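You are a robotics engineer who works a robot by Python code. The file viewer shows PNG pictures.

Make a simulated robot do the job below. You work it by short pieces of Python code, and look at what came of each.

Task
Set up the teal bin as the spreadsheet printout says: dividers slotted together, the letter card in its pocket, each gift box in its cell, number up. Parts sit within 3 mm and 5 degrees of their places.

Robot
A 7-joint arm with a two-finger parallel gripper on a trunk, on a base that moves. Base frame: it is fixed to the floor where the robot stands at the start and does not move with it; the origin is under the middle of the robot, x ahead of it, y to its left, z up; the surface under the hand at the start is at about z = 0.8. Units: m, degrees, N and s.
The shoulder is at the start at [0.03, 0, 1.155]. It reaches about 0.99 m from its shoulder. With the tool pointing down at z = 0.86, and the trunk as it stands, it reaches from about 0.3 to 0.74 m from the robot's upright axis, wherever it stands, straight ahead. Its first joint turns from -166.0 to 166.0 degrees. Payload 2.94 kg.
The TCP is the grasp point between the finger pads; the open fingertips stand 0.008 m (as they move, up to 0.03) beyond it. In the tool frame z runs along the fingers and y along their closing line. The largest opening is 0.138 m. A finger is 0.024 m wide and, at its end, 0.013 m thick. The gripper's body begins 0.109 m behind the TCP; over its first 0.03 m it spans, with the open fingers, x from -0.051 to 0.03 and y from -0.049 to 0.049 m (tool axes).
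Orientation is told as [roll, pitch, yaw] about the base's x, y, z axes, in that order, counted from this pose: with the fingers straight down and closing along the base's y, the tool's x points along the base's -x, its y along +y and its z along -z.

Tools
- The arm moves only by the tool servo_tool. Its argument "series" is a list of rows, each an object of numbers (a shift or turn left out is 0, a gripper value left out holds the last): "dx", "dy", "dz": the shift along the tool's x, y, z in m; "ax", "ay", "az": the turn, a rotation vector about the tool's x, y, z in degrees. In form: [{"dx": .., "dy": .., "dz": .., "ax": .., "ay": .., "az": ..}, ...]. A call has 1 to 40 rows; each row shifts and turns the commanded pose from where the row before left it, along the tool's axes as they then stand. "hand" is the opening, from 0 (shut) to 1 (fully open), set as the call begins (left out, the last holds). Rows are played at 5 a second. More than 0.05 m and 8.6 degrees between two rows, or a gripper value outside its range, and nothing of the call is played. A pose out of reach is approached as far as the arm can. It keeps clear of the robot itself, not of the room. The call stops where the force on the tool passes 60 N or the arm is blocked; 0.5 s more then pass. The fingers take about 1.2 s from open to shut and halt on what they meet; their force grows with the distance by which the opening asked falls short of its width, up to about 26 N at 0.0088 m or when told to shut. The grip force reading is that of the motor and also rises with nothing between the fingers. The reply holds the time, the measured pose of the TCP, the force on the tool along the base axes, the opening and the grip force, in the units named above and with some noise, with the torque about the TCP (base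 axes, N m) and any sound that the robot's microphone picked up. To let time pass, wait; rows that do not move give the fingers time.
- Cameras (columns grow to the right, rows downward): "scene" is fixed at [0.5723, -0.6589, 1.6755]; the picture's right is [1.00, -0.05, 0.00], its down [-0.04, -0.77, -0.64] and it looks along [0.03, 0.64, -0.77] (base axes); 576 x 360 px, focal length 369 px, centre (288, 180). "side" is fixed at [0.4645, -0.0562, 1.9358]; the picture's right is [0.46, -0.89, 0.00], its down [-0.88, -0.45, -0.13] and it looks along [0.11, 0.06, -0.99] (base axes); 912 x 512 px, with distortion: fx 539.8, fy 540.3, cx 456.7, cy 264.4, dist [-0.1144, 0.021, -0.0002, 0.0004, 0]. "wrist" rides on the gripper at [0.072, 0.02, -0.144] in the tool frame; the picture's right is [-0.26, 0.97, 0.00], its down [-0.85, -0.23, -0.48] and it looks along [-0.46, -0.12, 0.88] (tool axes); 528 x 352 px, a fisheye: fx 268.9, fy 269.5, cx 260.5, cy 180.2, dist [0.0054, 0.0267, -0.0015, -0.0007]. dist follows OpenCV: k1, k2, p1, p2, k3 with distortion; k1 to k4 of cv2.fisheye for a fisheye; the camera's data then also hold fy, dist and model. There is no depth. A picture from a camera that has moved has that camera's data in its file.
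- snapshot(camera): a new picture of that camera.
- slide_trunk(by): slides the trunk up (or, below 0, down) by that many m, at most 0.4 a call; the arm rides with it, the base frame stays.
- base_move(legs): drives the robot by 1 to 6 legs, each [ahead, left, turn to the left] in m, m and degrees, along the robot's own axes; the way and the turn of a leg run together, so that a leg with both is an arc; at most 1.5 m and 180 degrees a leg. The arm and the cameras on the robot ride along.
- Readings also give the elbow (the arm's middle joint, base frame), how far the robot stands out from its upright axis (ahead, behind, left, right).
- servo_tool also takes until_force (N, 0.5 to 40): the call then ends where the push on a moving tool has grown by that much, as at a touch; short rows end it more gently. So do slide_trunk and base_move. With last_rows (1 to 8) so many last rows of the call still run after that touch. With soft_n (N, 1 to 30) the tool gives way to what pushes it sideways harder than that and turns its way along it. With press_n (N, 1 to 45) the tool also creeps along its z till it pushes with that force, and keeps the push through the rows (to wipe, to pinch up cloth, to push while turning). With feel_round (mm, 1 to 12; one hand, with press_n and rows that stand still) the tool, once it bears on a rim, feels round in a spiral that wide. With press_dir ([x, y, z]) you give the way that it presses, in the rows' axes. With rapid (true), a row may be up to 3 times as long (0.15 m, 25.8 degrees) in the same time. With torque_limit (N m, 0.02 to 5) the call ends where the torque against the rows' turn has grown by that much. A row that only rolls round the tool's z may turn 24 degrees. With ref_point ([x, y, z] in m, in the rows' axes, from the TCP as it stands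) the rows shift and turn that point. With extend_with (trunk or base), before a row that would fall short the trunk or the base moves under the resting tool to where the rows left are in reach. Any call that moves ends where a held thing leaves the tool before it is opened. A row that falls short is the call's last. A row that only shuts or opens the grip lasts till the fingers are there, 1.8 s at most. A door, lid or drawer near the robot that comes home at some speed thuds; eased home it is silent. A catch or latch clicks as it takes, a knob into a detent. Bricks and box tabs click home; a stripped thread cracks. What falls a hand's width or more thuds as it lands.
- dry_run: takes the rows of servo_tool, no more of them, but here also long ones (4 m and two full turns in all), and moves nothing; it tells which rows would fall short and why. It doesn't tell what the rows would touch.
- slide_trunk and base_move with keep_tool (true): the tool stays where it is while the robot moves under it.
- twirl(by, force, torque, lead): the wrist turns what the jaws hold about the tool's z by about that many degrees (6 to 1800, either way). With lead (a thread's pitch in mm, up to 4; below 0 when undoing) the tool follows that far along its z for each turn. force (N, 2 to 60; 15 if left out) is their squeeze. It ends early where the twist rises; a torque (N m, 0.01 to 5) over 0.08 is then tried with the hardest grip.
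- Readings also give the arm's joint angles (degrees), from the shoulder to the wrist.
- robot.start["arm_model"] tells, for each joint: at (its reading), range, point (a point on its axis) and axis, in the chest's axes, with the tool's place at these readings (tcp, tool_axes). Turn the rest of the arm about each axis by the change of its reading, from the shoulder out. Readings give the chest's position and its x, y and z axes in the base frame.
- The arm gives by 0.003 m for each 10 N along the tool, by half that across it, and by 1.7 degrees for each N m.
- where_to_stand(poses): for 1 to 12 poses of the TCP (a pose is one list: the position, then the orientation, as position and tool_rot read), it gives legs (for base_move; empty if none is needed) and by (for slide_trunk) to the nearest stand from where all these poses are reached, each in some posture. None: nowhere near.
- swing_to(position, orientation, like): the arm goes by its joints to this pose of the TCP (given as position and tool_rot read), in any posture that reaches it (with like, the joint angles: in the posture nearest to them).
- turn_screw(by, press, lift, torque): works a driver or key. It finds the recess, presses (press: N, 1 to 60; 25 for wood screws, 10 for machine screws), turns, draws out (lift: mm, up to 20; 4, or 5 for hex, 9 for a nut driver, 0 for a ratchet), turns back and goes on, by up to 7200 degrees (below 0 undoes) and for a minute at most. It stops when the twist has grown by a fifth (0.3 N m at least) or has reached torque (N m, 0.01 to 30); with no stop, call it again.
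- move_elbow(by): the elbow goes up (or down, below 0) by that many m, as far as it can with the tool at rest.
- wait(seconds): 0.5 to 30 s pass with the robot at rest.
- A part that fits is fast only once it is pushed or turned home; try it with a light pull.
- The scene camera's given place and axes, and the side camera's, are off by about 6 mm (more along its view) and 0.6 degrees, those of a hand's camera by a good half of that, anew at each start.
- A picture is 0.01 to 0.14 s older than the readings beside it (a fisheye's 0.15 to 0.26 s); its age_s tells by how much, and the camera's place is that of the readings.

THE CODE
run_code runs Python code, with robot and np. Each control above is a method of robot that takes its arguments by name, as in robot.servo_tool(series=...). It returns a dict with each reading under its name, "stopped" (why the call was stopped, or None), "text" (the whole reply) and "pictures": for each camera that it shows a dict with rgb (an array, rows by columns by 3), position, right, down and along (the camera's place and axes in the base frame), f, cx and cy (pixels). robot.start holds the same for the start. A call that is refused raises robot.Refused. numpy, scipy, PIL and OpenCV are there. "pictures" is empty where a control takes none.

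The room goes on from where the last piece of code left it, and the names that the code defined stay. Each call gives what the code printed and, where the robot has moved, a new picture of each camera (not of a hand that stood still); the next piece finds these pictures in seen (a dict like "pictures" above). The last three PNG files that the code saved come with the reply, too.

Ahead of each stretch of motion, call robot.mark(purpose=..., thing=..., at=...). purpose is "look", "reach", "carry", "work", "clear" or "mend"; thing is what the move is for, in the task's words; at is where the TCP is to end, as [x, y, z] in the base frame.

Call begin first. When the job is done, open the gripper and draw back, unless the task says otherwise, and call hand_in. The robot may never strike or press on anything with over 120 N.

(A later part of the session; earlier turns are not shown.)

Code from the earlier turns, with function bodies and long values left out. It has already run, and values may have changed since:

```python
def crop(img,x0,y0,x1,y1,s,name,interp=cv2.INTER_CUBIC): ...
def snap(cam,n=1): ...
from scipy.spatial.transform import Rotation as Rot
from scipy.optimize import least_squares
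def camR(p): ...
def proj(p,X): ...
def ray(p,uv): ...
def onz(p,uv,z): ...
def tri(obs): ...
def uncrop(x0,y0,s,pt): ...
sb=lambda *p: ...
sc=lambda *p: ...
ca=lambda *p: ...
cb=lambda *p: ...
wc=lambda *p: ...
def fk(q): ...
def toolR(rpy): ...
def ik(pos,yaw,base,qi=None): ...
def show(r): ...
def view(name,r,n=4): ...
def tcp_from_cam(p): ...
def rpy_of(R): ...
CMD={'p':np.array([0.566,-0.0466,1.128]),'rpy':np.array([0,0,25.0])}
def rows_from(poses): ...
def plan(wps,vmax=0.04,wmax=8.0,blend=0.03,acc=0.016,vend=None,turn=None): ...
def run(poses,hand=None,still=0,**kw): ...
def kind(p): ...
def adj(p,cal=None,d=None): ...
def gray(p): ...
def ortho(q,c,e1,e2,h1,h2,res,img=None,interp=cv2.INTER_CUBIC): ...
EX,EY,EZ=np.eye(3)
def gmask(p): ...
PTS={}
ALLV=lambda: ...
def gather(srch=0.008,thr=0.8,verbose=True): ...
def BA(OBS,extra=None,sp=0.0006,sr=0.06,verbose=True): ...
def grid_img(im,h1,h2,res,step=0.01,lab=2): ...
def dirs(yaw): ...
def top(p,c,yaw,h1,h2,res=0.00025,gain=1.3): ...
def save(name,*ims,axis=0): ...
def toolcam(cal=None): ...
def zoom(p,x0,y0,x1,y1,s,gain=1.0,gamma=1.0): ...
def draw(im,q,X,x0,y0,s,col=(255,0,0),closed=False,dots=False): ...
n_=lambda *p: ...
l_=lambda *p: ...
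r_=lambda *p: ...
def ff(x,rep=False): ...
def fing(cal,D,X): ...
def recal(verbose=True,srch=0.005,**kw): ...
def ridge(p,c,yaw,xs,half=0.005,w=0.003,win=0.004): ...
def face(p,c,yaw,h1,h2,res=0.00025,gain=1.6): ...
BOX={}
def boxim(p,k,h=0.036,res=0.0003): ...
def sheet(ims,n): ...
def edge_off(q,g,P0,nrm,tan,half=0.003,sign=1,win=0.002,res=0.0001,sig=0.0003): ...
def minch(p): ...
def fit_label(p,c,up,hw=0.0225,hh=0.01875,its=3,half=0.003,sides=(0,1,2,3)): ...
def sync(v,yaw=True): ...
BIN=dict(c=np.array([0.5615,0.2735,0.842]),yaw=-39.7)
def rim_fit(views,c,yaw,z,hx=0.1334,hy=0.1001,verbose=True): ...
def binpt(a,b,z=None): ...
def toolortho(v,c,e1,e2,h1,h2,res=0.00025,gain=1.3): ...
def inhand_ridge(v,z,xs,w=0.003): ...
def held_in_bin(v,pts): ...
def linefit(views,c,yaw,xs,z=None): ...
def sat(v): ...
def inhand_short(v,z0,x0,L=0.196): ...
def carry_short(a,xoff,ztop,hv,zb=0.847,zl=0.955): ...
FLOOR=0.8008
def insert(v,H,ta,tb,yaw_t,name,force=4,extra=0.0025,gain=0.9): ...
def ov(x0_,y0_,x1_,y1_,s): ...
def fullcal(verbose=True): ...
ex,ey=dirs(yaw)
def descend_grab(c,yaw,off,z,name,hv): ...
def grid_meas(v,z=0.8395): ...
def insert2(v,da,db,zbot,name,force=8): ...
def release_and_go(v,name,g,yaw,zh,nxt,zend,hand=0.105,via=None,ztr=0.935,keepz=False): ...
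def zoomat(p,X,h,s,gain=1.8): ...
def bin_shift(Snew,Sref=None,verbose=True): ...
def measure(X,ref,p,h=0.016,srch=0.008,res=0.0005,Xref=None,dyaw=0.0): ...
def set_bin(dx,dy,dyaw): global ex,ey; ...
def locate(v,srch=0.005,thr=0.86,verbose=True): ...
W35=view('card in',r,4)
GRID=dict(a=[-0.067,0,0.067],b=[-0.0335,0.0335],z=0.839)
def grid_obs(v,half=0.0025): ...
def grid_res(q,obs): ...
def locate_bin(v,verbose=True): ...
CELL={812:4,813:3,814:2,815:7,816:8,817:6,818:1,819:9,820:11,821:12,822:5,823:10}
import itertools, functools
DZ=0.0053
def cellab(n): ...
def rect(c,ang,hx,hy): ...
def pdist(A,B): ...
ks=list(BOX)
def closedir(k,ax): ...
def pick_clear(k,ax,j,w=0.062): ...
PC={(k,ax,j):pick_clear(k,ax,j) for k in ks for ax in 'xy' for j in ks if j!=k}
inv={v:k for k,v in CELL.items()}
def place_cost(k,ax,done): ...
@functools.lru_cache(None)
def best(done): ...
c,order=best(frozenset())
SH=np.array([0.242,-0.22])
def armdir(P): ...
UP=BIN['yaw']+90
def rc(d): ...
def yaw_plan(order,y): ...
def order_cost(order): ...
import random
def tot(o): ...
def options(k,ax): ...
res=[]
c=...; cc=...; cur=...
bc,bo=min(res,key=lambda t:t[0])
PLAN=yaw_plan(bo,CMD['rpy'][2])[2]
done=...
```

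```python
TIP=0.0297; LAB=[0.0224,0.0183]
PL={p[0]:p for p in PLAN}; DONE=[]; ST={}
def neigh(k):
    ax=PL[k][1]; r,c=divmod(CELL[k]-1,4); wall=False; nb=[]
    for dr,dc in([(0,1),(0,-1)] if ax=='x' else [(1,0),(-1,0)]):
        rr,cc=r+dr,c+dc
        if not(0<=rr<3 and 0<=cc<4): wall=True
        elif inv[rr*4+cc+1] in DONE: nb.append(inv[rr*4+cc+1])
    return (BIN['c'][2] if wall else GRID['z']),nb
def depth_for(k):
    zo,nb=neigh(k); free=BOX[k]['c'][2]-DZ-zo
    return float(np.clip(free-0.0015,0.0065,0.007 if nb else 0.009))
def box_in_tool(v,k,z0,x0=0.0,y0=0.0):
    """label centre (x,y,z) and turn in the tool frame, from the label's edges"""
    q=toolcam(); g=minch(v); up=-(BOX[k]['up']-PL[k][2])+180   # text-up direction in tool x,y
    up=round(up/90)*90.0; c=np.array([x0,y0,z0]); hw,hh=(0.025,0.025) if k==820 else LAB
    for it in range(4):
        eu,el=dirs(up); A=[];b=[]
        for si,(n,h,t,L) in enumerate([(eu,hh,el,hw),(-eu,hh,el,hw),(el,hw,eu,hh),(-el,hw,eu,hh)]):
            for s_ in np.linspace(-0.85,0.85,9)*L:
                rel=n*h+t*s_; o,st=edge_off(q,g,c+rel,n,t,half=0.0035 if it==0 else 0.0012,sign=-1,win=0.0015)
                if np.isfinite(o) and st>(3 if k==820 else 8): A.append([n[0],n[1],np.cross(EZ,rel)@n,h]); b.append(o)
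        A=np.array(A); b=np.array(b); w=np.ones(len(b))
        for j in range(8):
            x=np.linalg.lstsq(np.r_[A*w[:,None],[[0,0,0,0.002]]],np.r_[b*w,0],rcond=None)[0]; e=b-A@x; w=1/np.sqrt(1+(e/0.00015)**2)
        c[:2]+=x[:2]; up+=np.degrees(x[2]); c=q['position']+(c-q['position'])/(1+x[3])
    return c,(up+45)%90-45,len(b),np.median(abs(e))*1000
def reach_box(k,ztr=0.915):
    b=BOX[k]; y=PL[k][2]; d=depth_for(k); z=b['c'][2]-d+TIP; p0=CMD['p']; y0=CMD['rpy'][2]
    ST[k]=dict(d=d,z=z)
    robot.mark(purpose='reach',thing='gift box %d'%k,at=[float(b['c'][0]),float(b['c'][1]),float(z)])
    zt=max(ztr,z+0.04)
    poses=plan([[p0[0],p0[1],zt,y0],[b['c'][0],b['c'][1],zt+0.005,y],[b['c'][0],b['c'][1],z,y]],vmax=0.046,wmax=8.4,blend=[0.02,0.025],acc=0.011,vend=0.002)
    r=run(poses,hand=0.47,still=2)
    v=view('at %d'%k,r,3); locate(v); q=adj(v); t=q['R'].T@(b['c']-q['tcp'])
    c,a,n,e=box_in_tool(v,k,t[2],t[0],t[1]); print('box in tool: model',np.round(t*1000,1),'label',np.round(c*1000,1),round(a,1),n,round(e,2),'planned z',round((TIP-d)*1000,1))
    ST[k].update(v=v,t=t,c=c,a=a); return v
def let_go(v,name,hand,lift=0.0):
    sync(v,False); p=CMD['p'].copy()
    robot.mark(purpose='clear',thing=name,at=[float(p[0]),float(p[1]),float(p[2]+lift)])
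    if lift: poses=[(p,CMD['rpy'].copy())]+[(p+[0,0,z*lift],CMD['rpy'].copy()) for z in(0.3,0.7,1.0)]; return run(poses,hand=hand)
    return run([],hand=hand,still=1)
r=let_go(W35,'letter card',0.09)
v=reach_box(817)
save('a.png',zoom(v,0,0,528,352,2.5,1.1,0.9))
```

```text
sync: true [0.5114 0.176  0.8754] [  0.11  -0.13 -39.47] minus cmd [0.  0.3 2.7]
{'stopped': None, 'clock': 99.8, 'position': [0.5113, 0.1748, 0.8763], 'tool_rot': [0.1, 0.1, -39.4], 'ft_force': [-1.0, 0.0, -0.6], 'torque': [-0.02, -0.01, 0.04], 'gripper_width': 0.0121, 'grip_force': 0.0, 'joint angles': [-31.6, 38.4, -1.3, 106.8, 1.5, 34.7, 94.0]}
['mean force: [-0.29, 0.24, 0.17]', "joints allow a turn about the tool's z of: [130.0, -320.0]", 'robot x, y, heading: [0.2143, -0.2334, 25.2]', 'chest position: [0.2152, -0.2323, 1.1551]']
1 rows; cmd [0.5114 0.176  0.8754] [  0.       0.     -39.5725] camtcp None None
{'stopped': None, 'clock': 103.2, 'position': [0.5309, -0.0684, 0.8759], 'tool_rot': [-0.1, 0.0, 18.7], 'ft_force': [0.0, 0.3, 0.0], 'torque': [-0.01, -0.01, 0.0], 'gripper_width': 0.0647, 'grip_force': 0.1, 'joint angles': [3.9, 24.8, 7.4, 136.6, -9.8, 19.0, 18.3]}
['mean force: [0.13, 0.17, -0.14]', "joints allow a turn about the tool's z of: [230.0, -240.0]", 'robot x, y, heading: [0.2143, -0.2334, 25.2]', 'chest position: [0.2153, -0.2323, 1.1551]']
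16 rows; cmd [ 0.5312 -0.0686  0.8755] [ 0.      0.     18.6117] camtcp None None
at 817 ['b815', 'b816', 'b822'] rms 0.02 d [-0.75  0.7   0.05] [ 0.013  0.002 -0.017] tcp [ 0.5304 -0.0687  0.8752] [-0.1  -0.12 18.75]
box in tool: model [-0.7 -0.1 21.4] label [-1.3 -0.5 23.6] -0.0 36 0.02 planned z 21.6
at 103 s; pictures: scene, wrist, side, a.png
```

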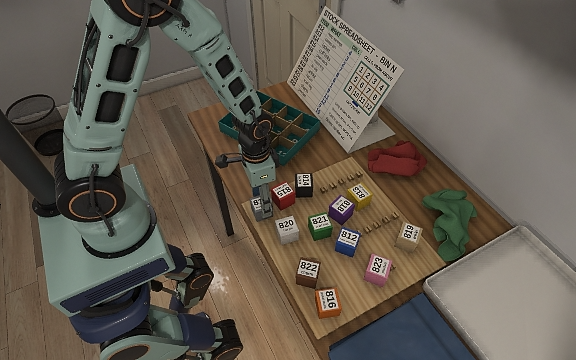

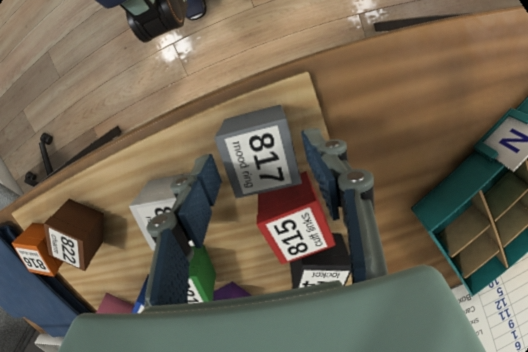

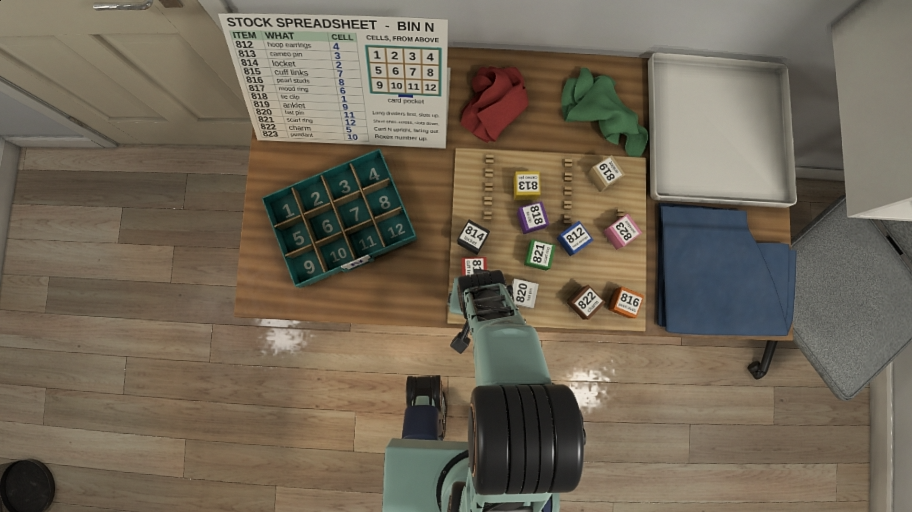

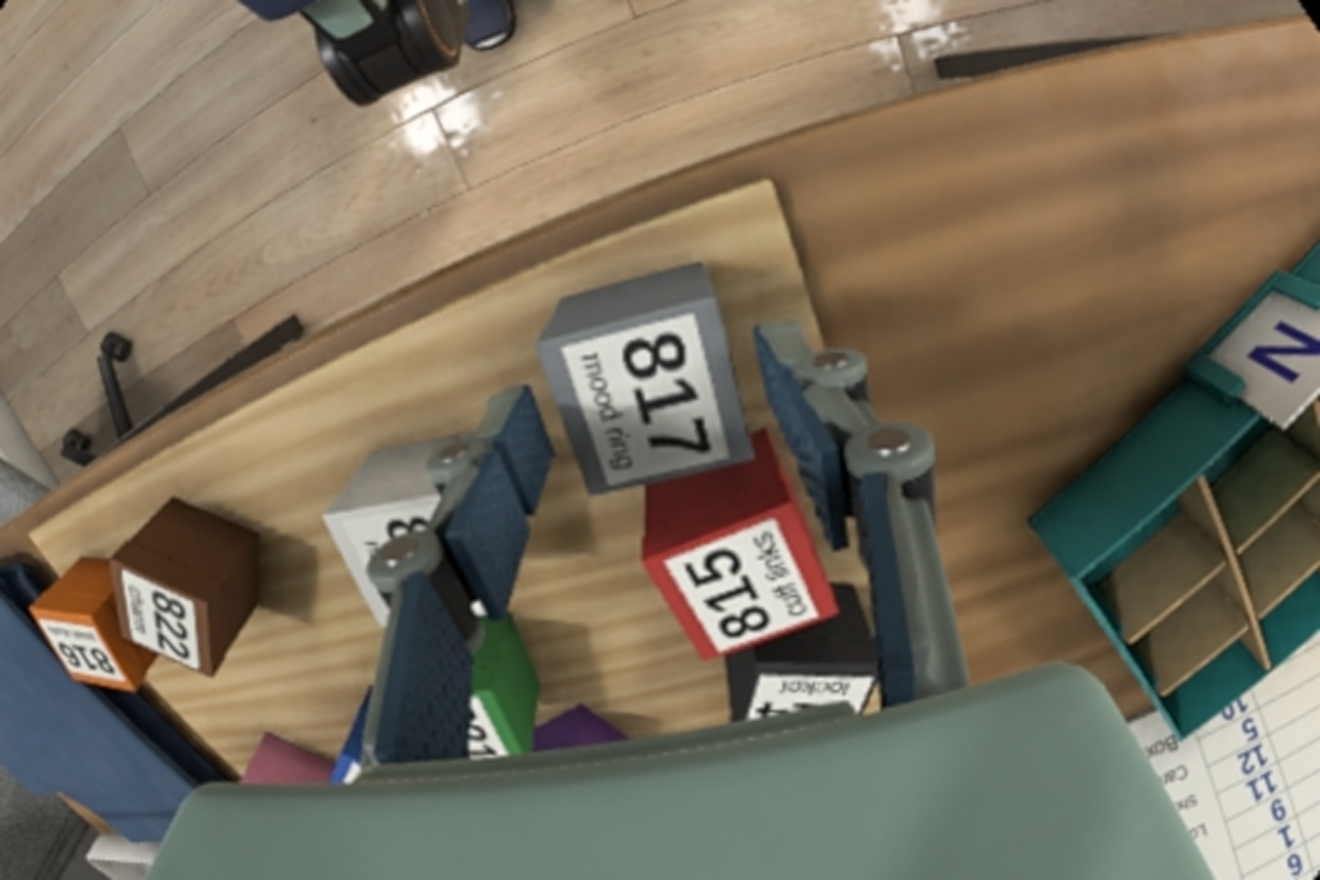

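```python
LAB=[0.0221,0.01808]
def grab_box(k):
    r=run([],hand=0.319,still=1)
    v=view('held %d'%k,r,3); locate(v); s=ST[k]
    c,a,n,e=box_in_tool(v,k,s['t'][2],s['t'][0],0); print('held: label',np.round(c*1000,1),round(a,1),n,round(e,2))
    s.update(hv=v,hc=c,ha=a); return v
print(box_in_tool(v,817,0.0214))
v=grab_box(817)
save('a.png',zoom(v,140,90,390,250,5,1.2,0.9))
im=zoom(v,140,90,390,250,5,1.2,0.9); q=toolcam()
for sy in(1,-1):
    draw(im,q,[[0.012,sy*0.025,0.03],[-0.012,sy*0.025,0.03],[-0.012,sy*0.038,0.03],[0.012,sy*0.038,0.03]],140,90,5,closed=True)
    draw(im,q,[[0.0119,sy*(0.025+0.0136),0.03-0.0342],[0.0114,sy*(0.025+0.0148),0.03-0.0733]],140,90,5,dots=True)
save('b.png',im)
```

```text
(array([-0.0003, -0.0002,  0.0214]), np.float64(-0.050120776363883124), 36, np.float64(0.026837951389127698))
{'stopped': None, 'clock': 104.0, 'position': [0.5311, -0.0682, 0.876], 'tool_rot': [-0.1, 0.0, 18.7], 'ft_force': [-0.2, -0.3, 0.4], 'torque': [-0.01, 0.02, -0.04], 'gripper_width': 0.0494, 'grip_force': 12.9, 'joint angles': [3.9, 24.8, 7.4, 136.6, -9.8, 19.0, 18.4]}
['mean force: [-0.33, -0.47, 0.12]', "joints allow a turn about the tool's z of: [230.0, -240.0]", 'robot x, y, heading: [0.2143, -0.2334, 25.2]', 'chest position: [0.2153, -0.2323, 1.1551]']
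1 rows; cmd [ 0.5312 -0.0686  0.8755] [ 0.      0.     18.6117] camtcp None None
held 817 ['b815', 'b816', 'b822'] rms 0.01 d [-0.64  0.73  0.18] [ 0.011  0.002 -0.022] tcp [ 0.5307 -0.0685  0.8754] [-0.13 -0.12 18.74]
held: label [-0.4 -0.3 22.5] 0.1 36 0.13
at 104 s; pictures: scene, wrist, side, a.png, b.png
```

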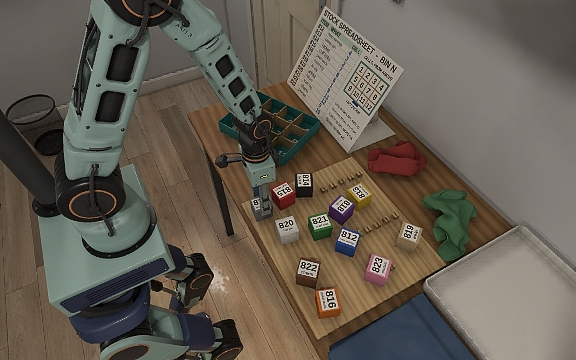

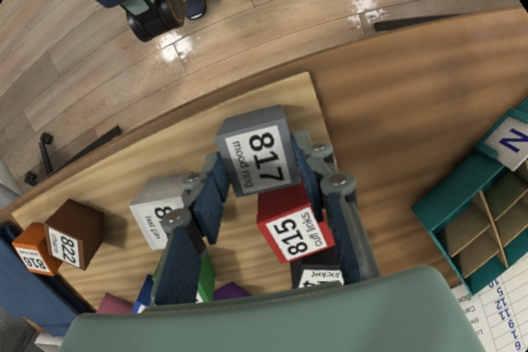

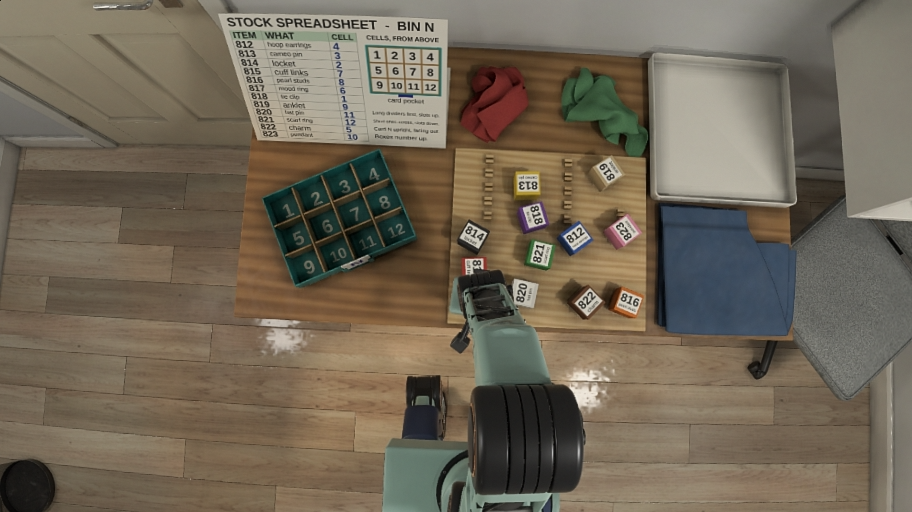

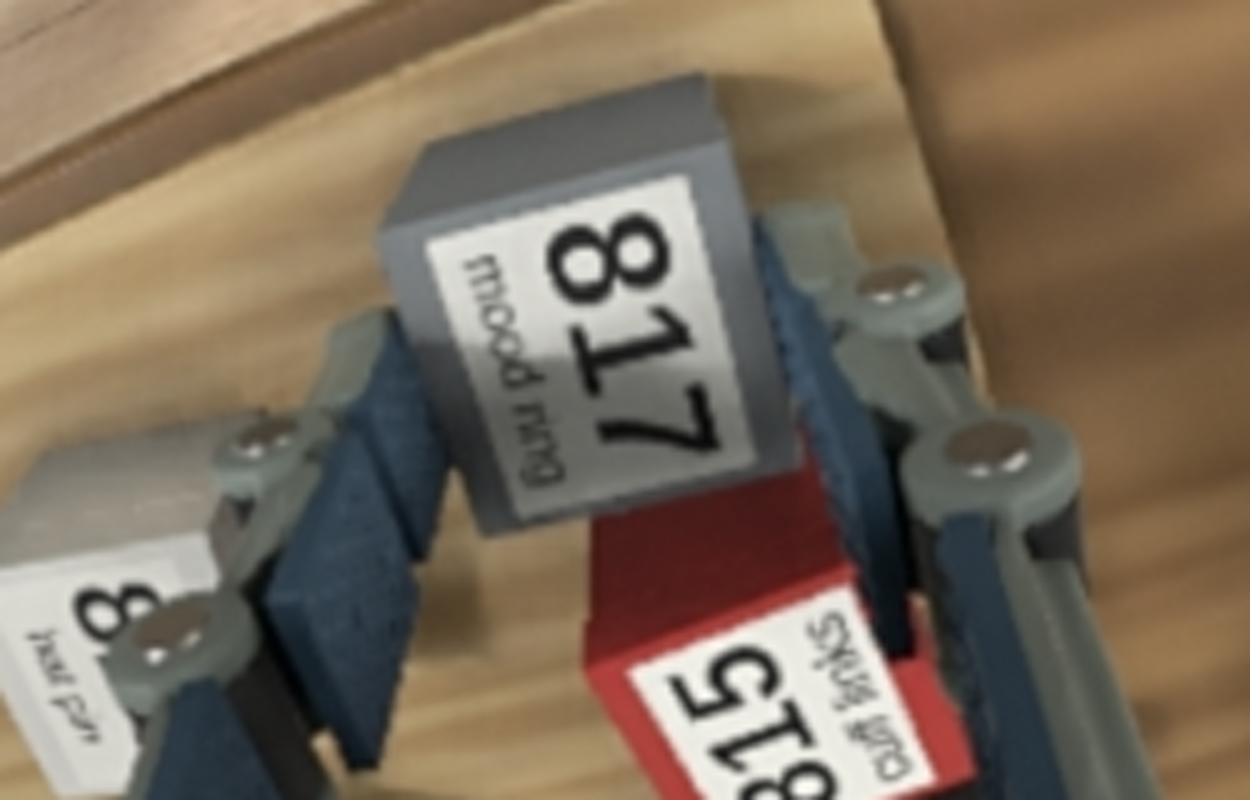

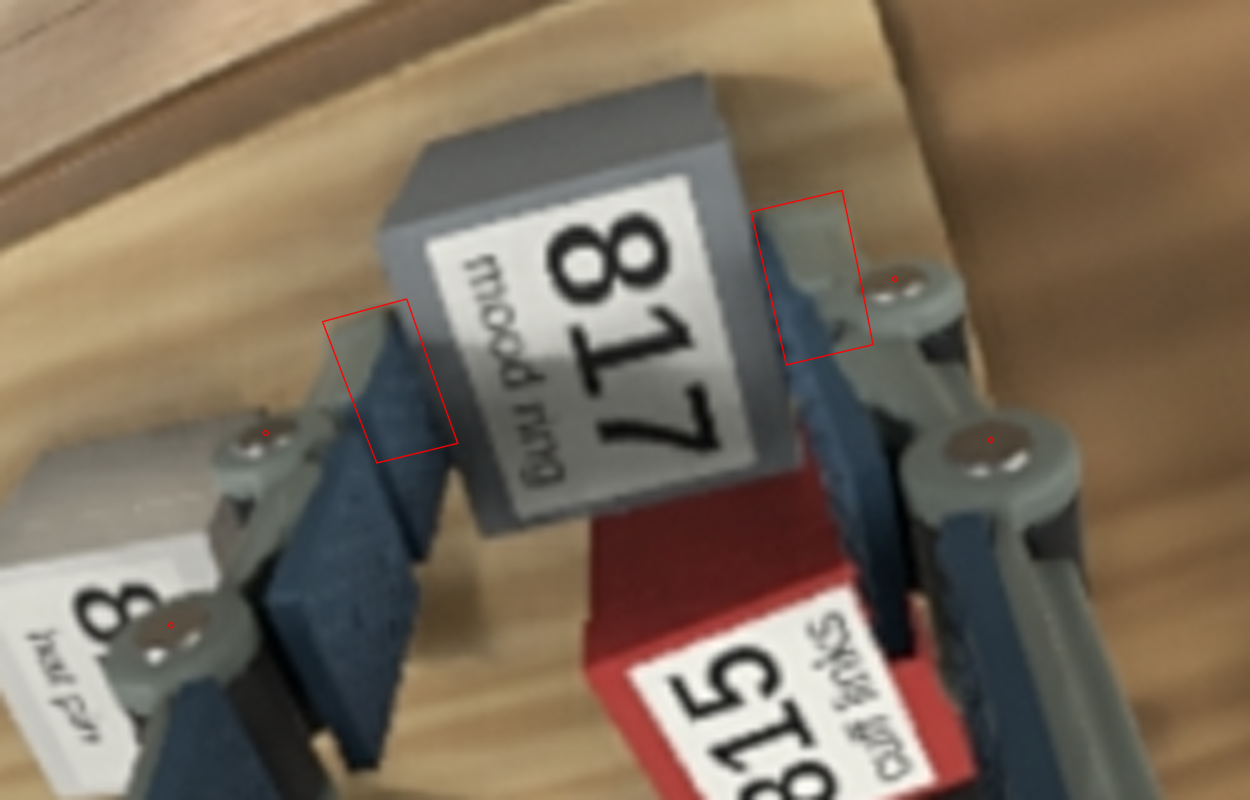

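```python
def label_pose(v,k,c0,verbose=True):
    """full pose of the label in the tool frame: centre, and tilts about tool x, y and turn about z (degrees)"""
    q=toolcam(); g=minch(v); up=round((180-(BOX[k]['up']-PL[k][2]))/90)*90.0; hw,hh=(0.025,0.025) if k==820 else LAB
    x=np.r_[c0,0,0,0]; eu,el=dirs(up)
    for it in range(3):
        R=Rot.from_rotvec(x[3:]).as_matrix(); obs=[]
        for n,h,t,L in [(eu,hh,el,hw),(-eu,hh,el,hw),(el,hw,eu,hh),(-el,hw,eu,hh)]:
            for s_ in np.linspace(-0.85,0.85,11)*L:
                P=x[:3]+R@(n*h+t*s_); o,st=edge_off(q,g,P,R@n,R@t,half=0.002 if it==0 else 0.001,sign=-1,win=0.0012)
                if np.isfinite(o) and st>(3 if k==820 else 8): obs.append((n,h,ray(q,proj(q,P+o*(R@n)))[0]))
        N=np.array([o[0] for o in obs]); Hh=np.array([o[1] for o in obs]); D=np.array([o[2] for o in obs])
        def f(x):
            R=Rot.from_rotvec(x[3:]).as_matrix(); nz=R[:,2]; X=q['position']+D*(((x[:3]-q['position'])@nz)/(D@nz))[:,None]
            return ((((X-x[:3])@R)*N).sum(1)-Hh)/0.0001
        s=least_squares(f,x,x_scale=[1e-3]*3+[1e-2]*3,loss='soft_l1'); x=s.x
    if verbose: print('label pose',np.round(x[:3]*1000,1),np.round(np.degrees(x[3:]),1),'mad',round(np.median(abs(s.fun))*0.1,2))
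    return x
for w in (ST[817]['v'],ST[817]['hv']): label_pose(w,817,ST[817]['t'])
w=snap('wrist',3); label_pose(w,817,ST[817]['t'])
save('a.png',np.concatenate([toolortho(x,[0,0,0.0214],-EX,-EY,0.04,0.04,0.00013,1.1) for x in (ST[817]['v'],ST[817]['hv'])],1))
```

```text
label pose [-0.3 -0.2 21.3] [0.4 0.2 0.1] mad 0.04
label pose [-0.8 -0.5 23.5] [-0.9 -1.5 -0.3] mad 0.03
label pose [-0.8 -0.5 23.5] [-0.8 -1.5 -0.2] mad 0.04
at 104 s; pictures: a.png
```

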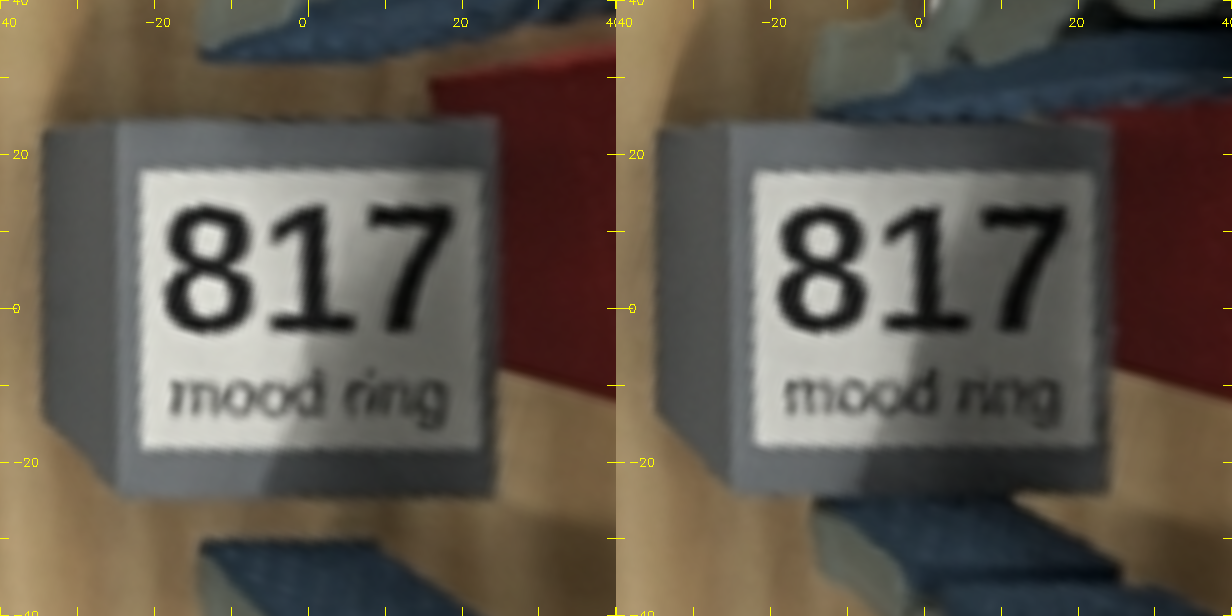

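```python
TIP=0.0292
def carry_box(k,above=0.016):
    s=ST[k]; b=BOX[k]; sync(s['hv'],False); PTS.pop('b%d'%k,None)
    p0=CMD['p'].copy(); y0=CMD['rpy'][2]; yp=PL[k][3]+(BIN['yaw']+90-UP)
    s['h']=np.array([s['t'][0]*0.5+s['c'][0]*0.5,-0.0002,s['t'][2]]); s['H']=b['c'][2]-(FLOOR+DZ)
    ctr=binpt(*cellab(CELL[k]),FLOOR+s['H']); end=ctr-toolR([0,0,yp])@s['h']; s['end']=end
    robot.mark(purpose='carry',thing='gift box %d'%k,at=end.tolist())
    zt=p0[2]+0.085
    poses=plan([[p0[0],p0[1],zt+0.005,y0],[end[0],end[1],zt-0.003,yp],[end[0],end[1],end[2]+above,yp]],vmax=0.044,wmax=8.4,blend=[0.025,0.025],acc=0.010,vend=0.002)
    r=run(poses,still=2)
    v=view('%d over cell'%k,r,3); locate_bin(v)
    c,a,n,e=box_in_tool(v,k,s['h'][2],s['h'][0],0); print('in hand now',np.round(c*1000,1),round(a,1),round(e,2),'was',np.round(s['h']*1000,1))
    hb=held_in_bin(v,[s['h'],s['h']+[0,0,s['H']]]); err=hb[1,:2]-np.array(cellab(CELL[k]))*1000; print('off cell centre',err,'bottom z',hb[1,2])
    s.update(ov=v,err=err,zb=hb[1,2]/1000,c2=c,r=r); return v
def set_box(k):
    s=ST[k]; v=s['ov']; sync(v,False); p=CMD['p'].copy(); a=CMD['rpy'].copy(); zo,nb=neigh(k)
    t=p-0.9*(s['err'][0]*ex+s['err'][1]*ey)/1000
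    d_floor=s['zb']-FLOOR+0.0007; d_tip=p[2]-TIP-(zo+0.0007); dz=min(d_floor,d_tip); print('down',round(d_floor*1000,1),round(d_tip*1000,1))
    zs=np.array([0.1,0.32,0.6,0.82,0.94,1.0,1.0])*dz
    r=run([(t-[0,0,z],a) for z in zs],until_force=4)
    w=view('%d set'%k,r,3); locate_bin(w); hb=held_in_bin(w,[s['h'],s['h']+[0,0,s['H']]]); print('set: off centre',hb[1,:2]-np.array(cellab(CELL[k]))*1000,'bottom z',hb[1,2])
    s.update(sv=w,nb=nb,zb2=hb[1,2]/1000); return w
v=carry_box(817)
save('a.png',zoom(v,0,0,528,352,2.5,1.1,0.9))
```

```text
sync: true [ 0.5307 -0.0685  0.8754] [-0.13 -0.12 18.74] minus cmd [-0.5  0.1 -0.1]
{'stopped': None, 'clock': 107.9, 'position': [0.5351, 0.2924, 0.8866], 'tool_rot': [0.0, 0.3, -39.5], 'ft_force': [-0.3, -0.1, -0.5], 'torque': [-0.02, -0.02, -0.01], 'gripper_width': 0.0494, 'grip_force': 12.3, 'joint angles': [-33.3, 50.7, 2.9, 79.5, -2.7, 49.9, 101.4]}
['mean force: [0.2, 0.61, -0.67]', "joints allow a turn about the tool's z of: [100.0, -310.0]", 'robot x, y, heading: [0.2143, -0.2334, 25.2]', 'chest position: [0.2153, -0.2323, 1.1556]']
19 rows; cmd [0.5339 0.2919 0.8859] [  0.       0.     -39.5725] camtcp None None
817 over cell n 73 d [ 0.88 -0.49 -0.73] [-0.04  0.02  0.  ] tcp [0.5352 0.293  0.8852] [  0.04   0.17 -39.43] {'a0': 0.01, 'a1': -0.07, 'a2': -0.11, 'b0': -0.16, 'b1': -0.11, 'ra-1': -0.01, 'rb+1': 0.23, 'rb-1': 0.42}
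in hand now [-0.4 -0.3 22.5] 0.1 0.13 was [-1.  -0.2 21.4]
off cell centre [0.07 1.72] bottom z 816.08
at 108 s; pictures: scene, wrist, side, a.png
```

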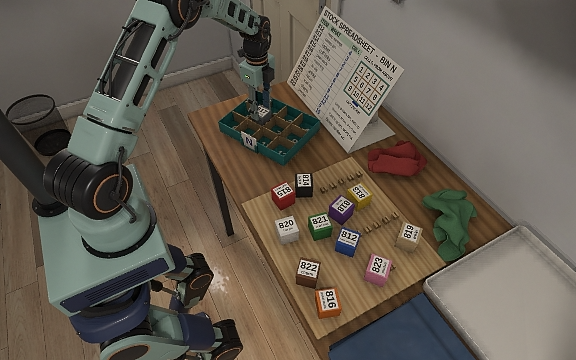

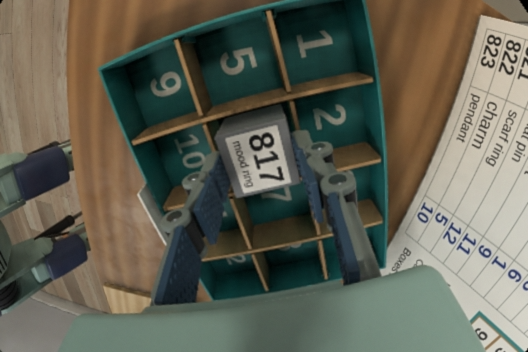

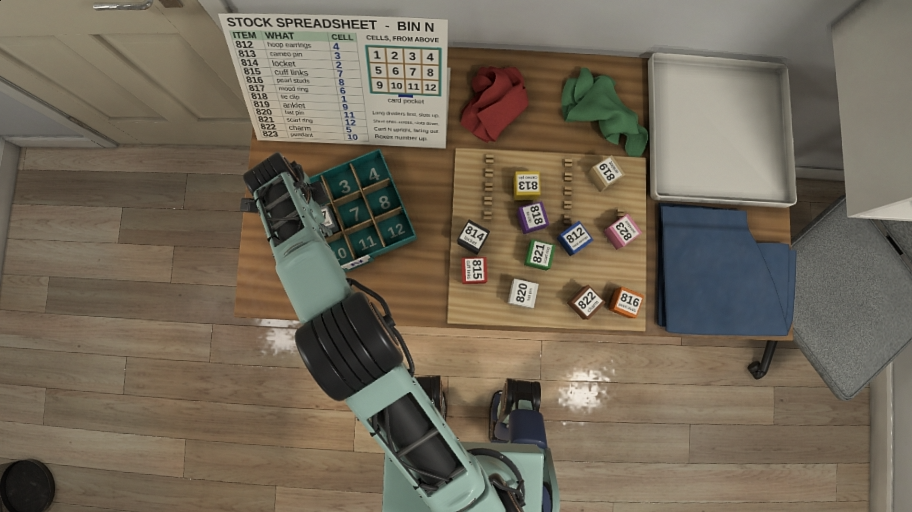

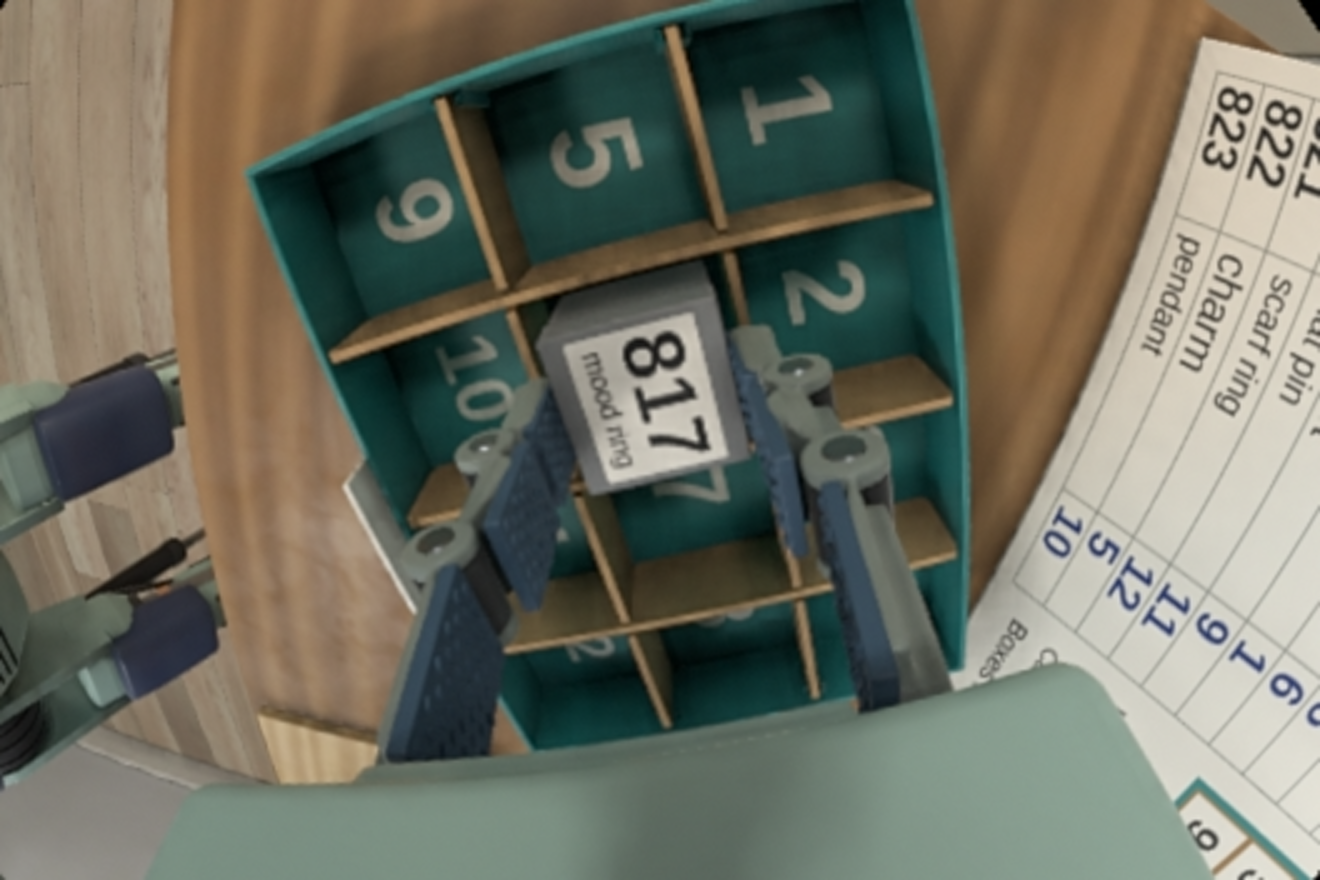

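```python
ST[817]['h'][0]=-0.0005; ST[817]['err'][0]-=0.5
def release_box(k):
    s=ST[k]
    if s['nb']: r=let_go(s['sv'],'gift box %d'%k,0.392,lift=0.014)
    else: r=let_go(s['sv'],'gift box %d'%k,0.42)
    DONE.append(k)
def check_bin(S=None,show_=True):
    S=S or snap('side',4); S['name']='chk'
    out={}
    for k in DONE:
        c0=binpt(*cellab(CELL[k]),BOX[k]['c'][2]-DZ)
        c,up,sz,e=fit_label(S,c0,BIN['yaw']+90,*((0.025,0.025) if k==820 else (0.0223,0.0181)))
        out[k]=(round(float((c-c0)@ex*1000),1),round(float((c-c0)@ey*1000),1),round(float(up-BIN['yaw']-90),1),round(float(e),2))
    print('placed (da,db,turn,fit)',out)
    obs=grid_obs(S)
    if obs: e=grid_res(adj(S),obs)*1000; print('grid',{k:float(np.round(np.median([x for x,o in zip(e,obs) if o[0]==k]),1)) for k in sorted({o[0] for o in obs})})
    if show_: save('b.png',top(S,binpt(0,0,0.848),BIN['yaw'],0.15,0.125,0.00035,1.3))
    return S
w=set_box(817)
if ST[817]['zb2']<FLOOR+0.003:
    release_box(817); v=reach_box(814); S=check_bin()
    save('a.png',zoom(v,100,40,430,300,3.5,1.1,0.9))
```

```text
sync: true [0.5352 0.293  0.8852] [  0.04   0.17 -39.43] minus cmd [ 1.3  1.1 -0.7]
down 16.0 16.3
{'stopped': "stopped in row 7: the force on the tool changed by as much as was asked; the commanded pose now lies on the row's line, as far along as the tool got", 'clock': 109.8, 'position': [0.5346, 0.2913, 0.8741], 'tool_rot': [-0.1, 0.3, -39.5], 'ft_force': [-0.5, 0.6, 0.8], 'torque': [-0.02, 0.02, 0.01], 'gripper_width': 0.0494, 'grip_force': 12.8, 'joint angles': [-33.3, 51.6, 2.8, 80.0, -2.6, 48.4, 101.3]}
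["joints allow a turn about the tool's z of: [100.0, -310.0]", 'robot x, y, heading: [0.2143, -0.2334, 25.2]', 'chest position: [0.2153, -0.2324, 1.1556]', "stopped in row 7: the force on the tool changed by as much as was asked; the commanded pose now lies on the row's line, as far along as the tool got"]
7 rows; cmd [0.5345 0.2915 0.8692] [  0.       0.     -39.5725] camtcp None None
817 set n 70 d [-0.56 -0.26 -1.6 ] [0.03 0.01 0.04] tcp [0.5346 0.2902 0.8729] [  0.08   0.13 -39.45] {'a0': -0.03, 'a1': 0.47, 'a2': 0.06, 'b0': -0.04, 'b1': 0.36, 'ra-1': -0.11, 'rb+1': -0.12, 'rb-1': 0.11}
set: off centre [ 0.99 -0.75] bottom z 803.71
sync: true [0.5346 0.2902 0.8729] [  0.08   0.13 -39.45] minus cmd [ 0.1 -1.3  3.6]
{'stopped': None, 'clock': 110.4, 'position': [0.5346, 0.2913, 0.874], 'tool_rot': [-0.1, 0.3, -39.5], 'ft_force': [0.3, 0.1, -0.2], 'torque': [-0.02, 0.02, 0.01], 'gripper_width': 0.0574, 'grip_force': 0.1, 'joint angles': [-33.3, 51.6, 2.8, 80.0, -2.6, 48.4, 101.3]}
['mean force: [-0.06, -0.03, 0.17]', "joints allow a turn about the tool's z of: [100.0, -310.0]", 'robot x, y, heading: [0.2143, -0.2334, 25.2]', 'chest position: [0.2153, -0.2323, 1.1556]']
1 rows; cmd [0.5346 0.2902 0.8729] [  0.       0.     -39.5725] camtcp None None
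{'stopped': None, 'clock': 113.7, 'position': [0.6541, 0.0012, 0.8754], 'tool_rot': [0.3, 0.2, -2.3], 'ft_force': [-1.0, 0.9, -0.2], 'torque': [-0.02, 0.01, -0.02], 'gripper_width': 0.0644, 'grip_force': 0.0, 'joint angles': [4.9, 37.8, 9.8, 109.2, -10.1, 33.9, 38.5]}
['mean force: [0.22, -0.05, 0.5]', "joints allow a turn about the tool's z of: [190.0, -250.0]", 'robot x, y, heading: [0.2143, -0.2334, 25.2]', 'chest position: [0.2153, -0.2323, 1.1553]']
16 rows; cmd [ 0.6523 -0.0003  0.8764] [ 0.      0.     -2.0869] camtcp None None
at 814 ['b812', 'b815', 'b820', 'b821', 'b822'] rms 0.06 d [-1.88  0.36  0.31] [-0.025  0.059  0.027] tcp [0.6534 0.0004 0.8747] [ 0.33  0.12 -2.19]
box in tool: model [ 1.  -0.8 18.5] label [ 1.5 -0.7 17.6] -0.2 36 0.03 planned z 20.2
placed (da,db,turn,fit) {817: (0.9, -0.8, -0.4, 0.1)}
grid {'a0': -0.6, 'a1': -0.7, 'a2': -0.9, 'b0': 0.2, 'b1': 0.1, 'ra+1': 0.4, 'rb+1': 0.4, 'rb-1': -0.4}
at 114 s; pictures: scene, wrist, side, b.png, a.png
```

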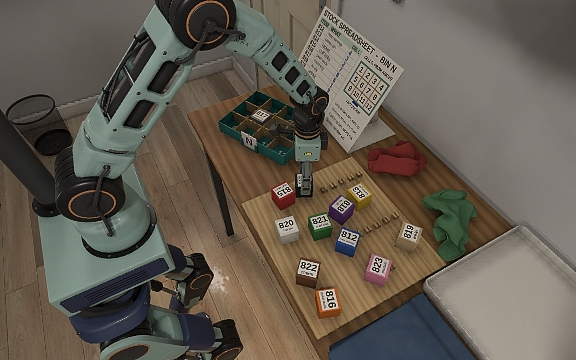

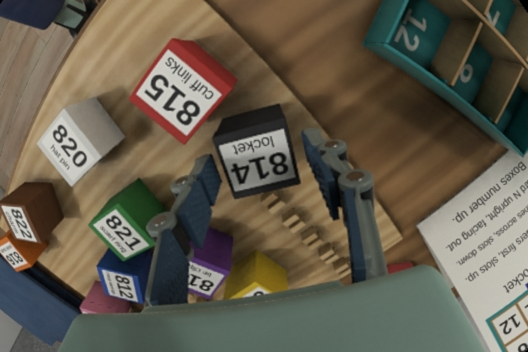

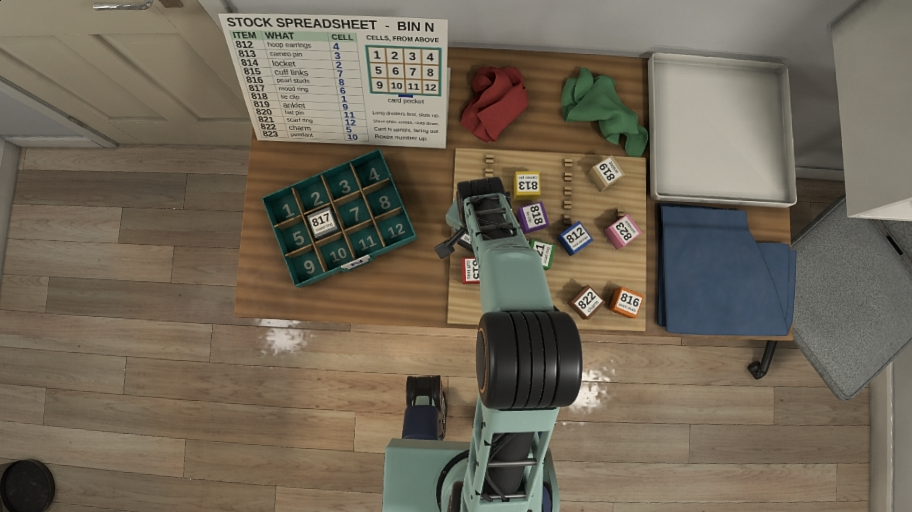

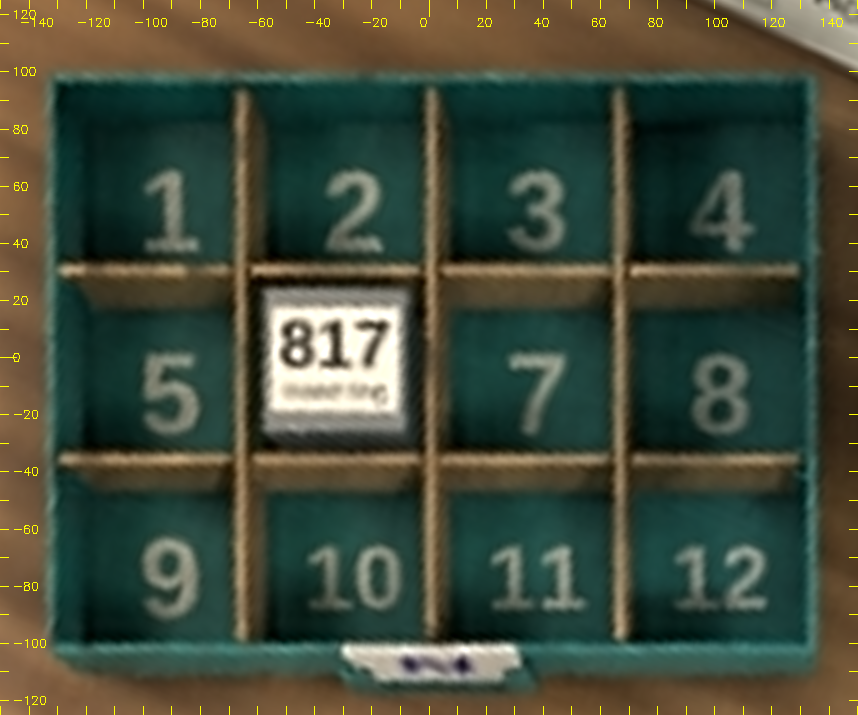

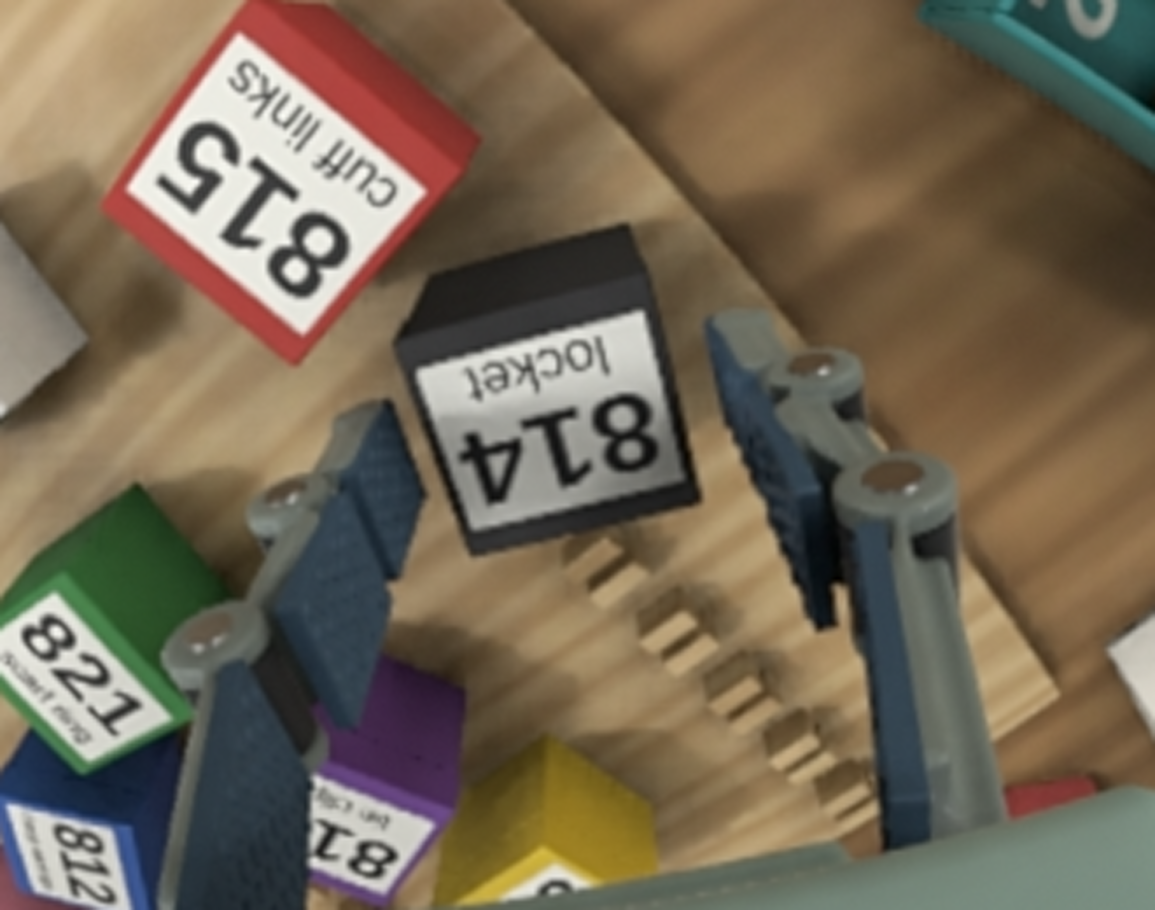

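```python
Cn=snap('scene',6); Cn['name']='cn'
def stereo_top(k,S,Cs,z0):
    X=binpt(*cellab(CELL[k]),z0)
    for it in range(3):
        obs=[(adj(S),proj(adj(S),X)[0])]
        for Cv in Cs:
            m=measure(X,S,Cv,h=0.015,srch=0.006)
            if m is not None and m[1]>0.75: obs.append((adj(Cv),m[0]))
        if len(obs)<2: return None
        X,e=tri(obs)
    return round(float(X[2]),4),round(float(m[1]),2) if m else None
print(stereo_top(817,S,[Cn],0.849),'on the board',BOX[817]['c'][2])
save('a.png',zoom(Cn,215,85,325,165,10,1.3,0.9))
w=ST[817]['sv']; print(box_in_tool(w,817,0.0214)); 
save('b.png',np.concatenate([zoom(ST[817]['ov'],190,90,340,230,4,1.4,0.9),zoom(w,190,90,340,230,4,1.4,0.9)],1))
```

```text
(0.8483, 0.84) on the board 0.853866267160502
(array([-0.0004, -0.0003,  0.0224]), np.float64(0.09539651948713868), 36, np.float64(0.13811517861193226))
at 114 s; pictures: a.png, b.png
```

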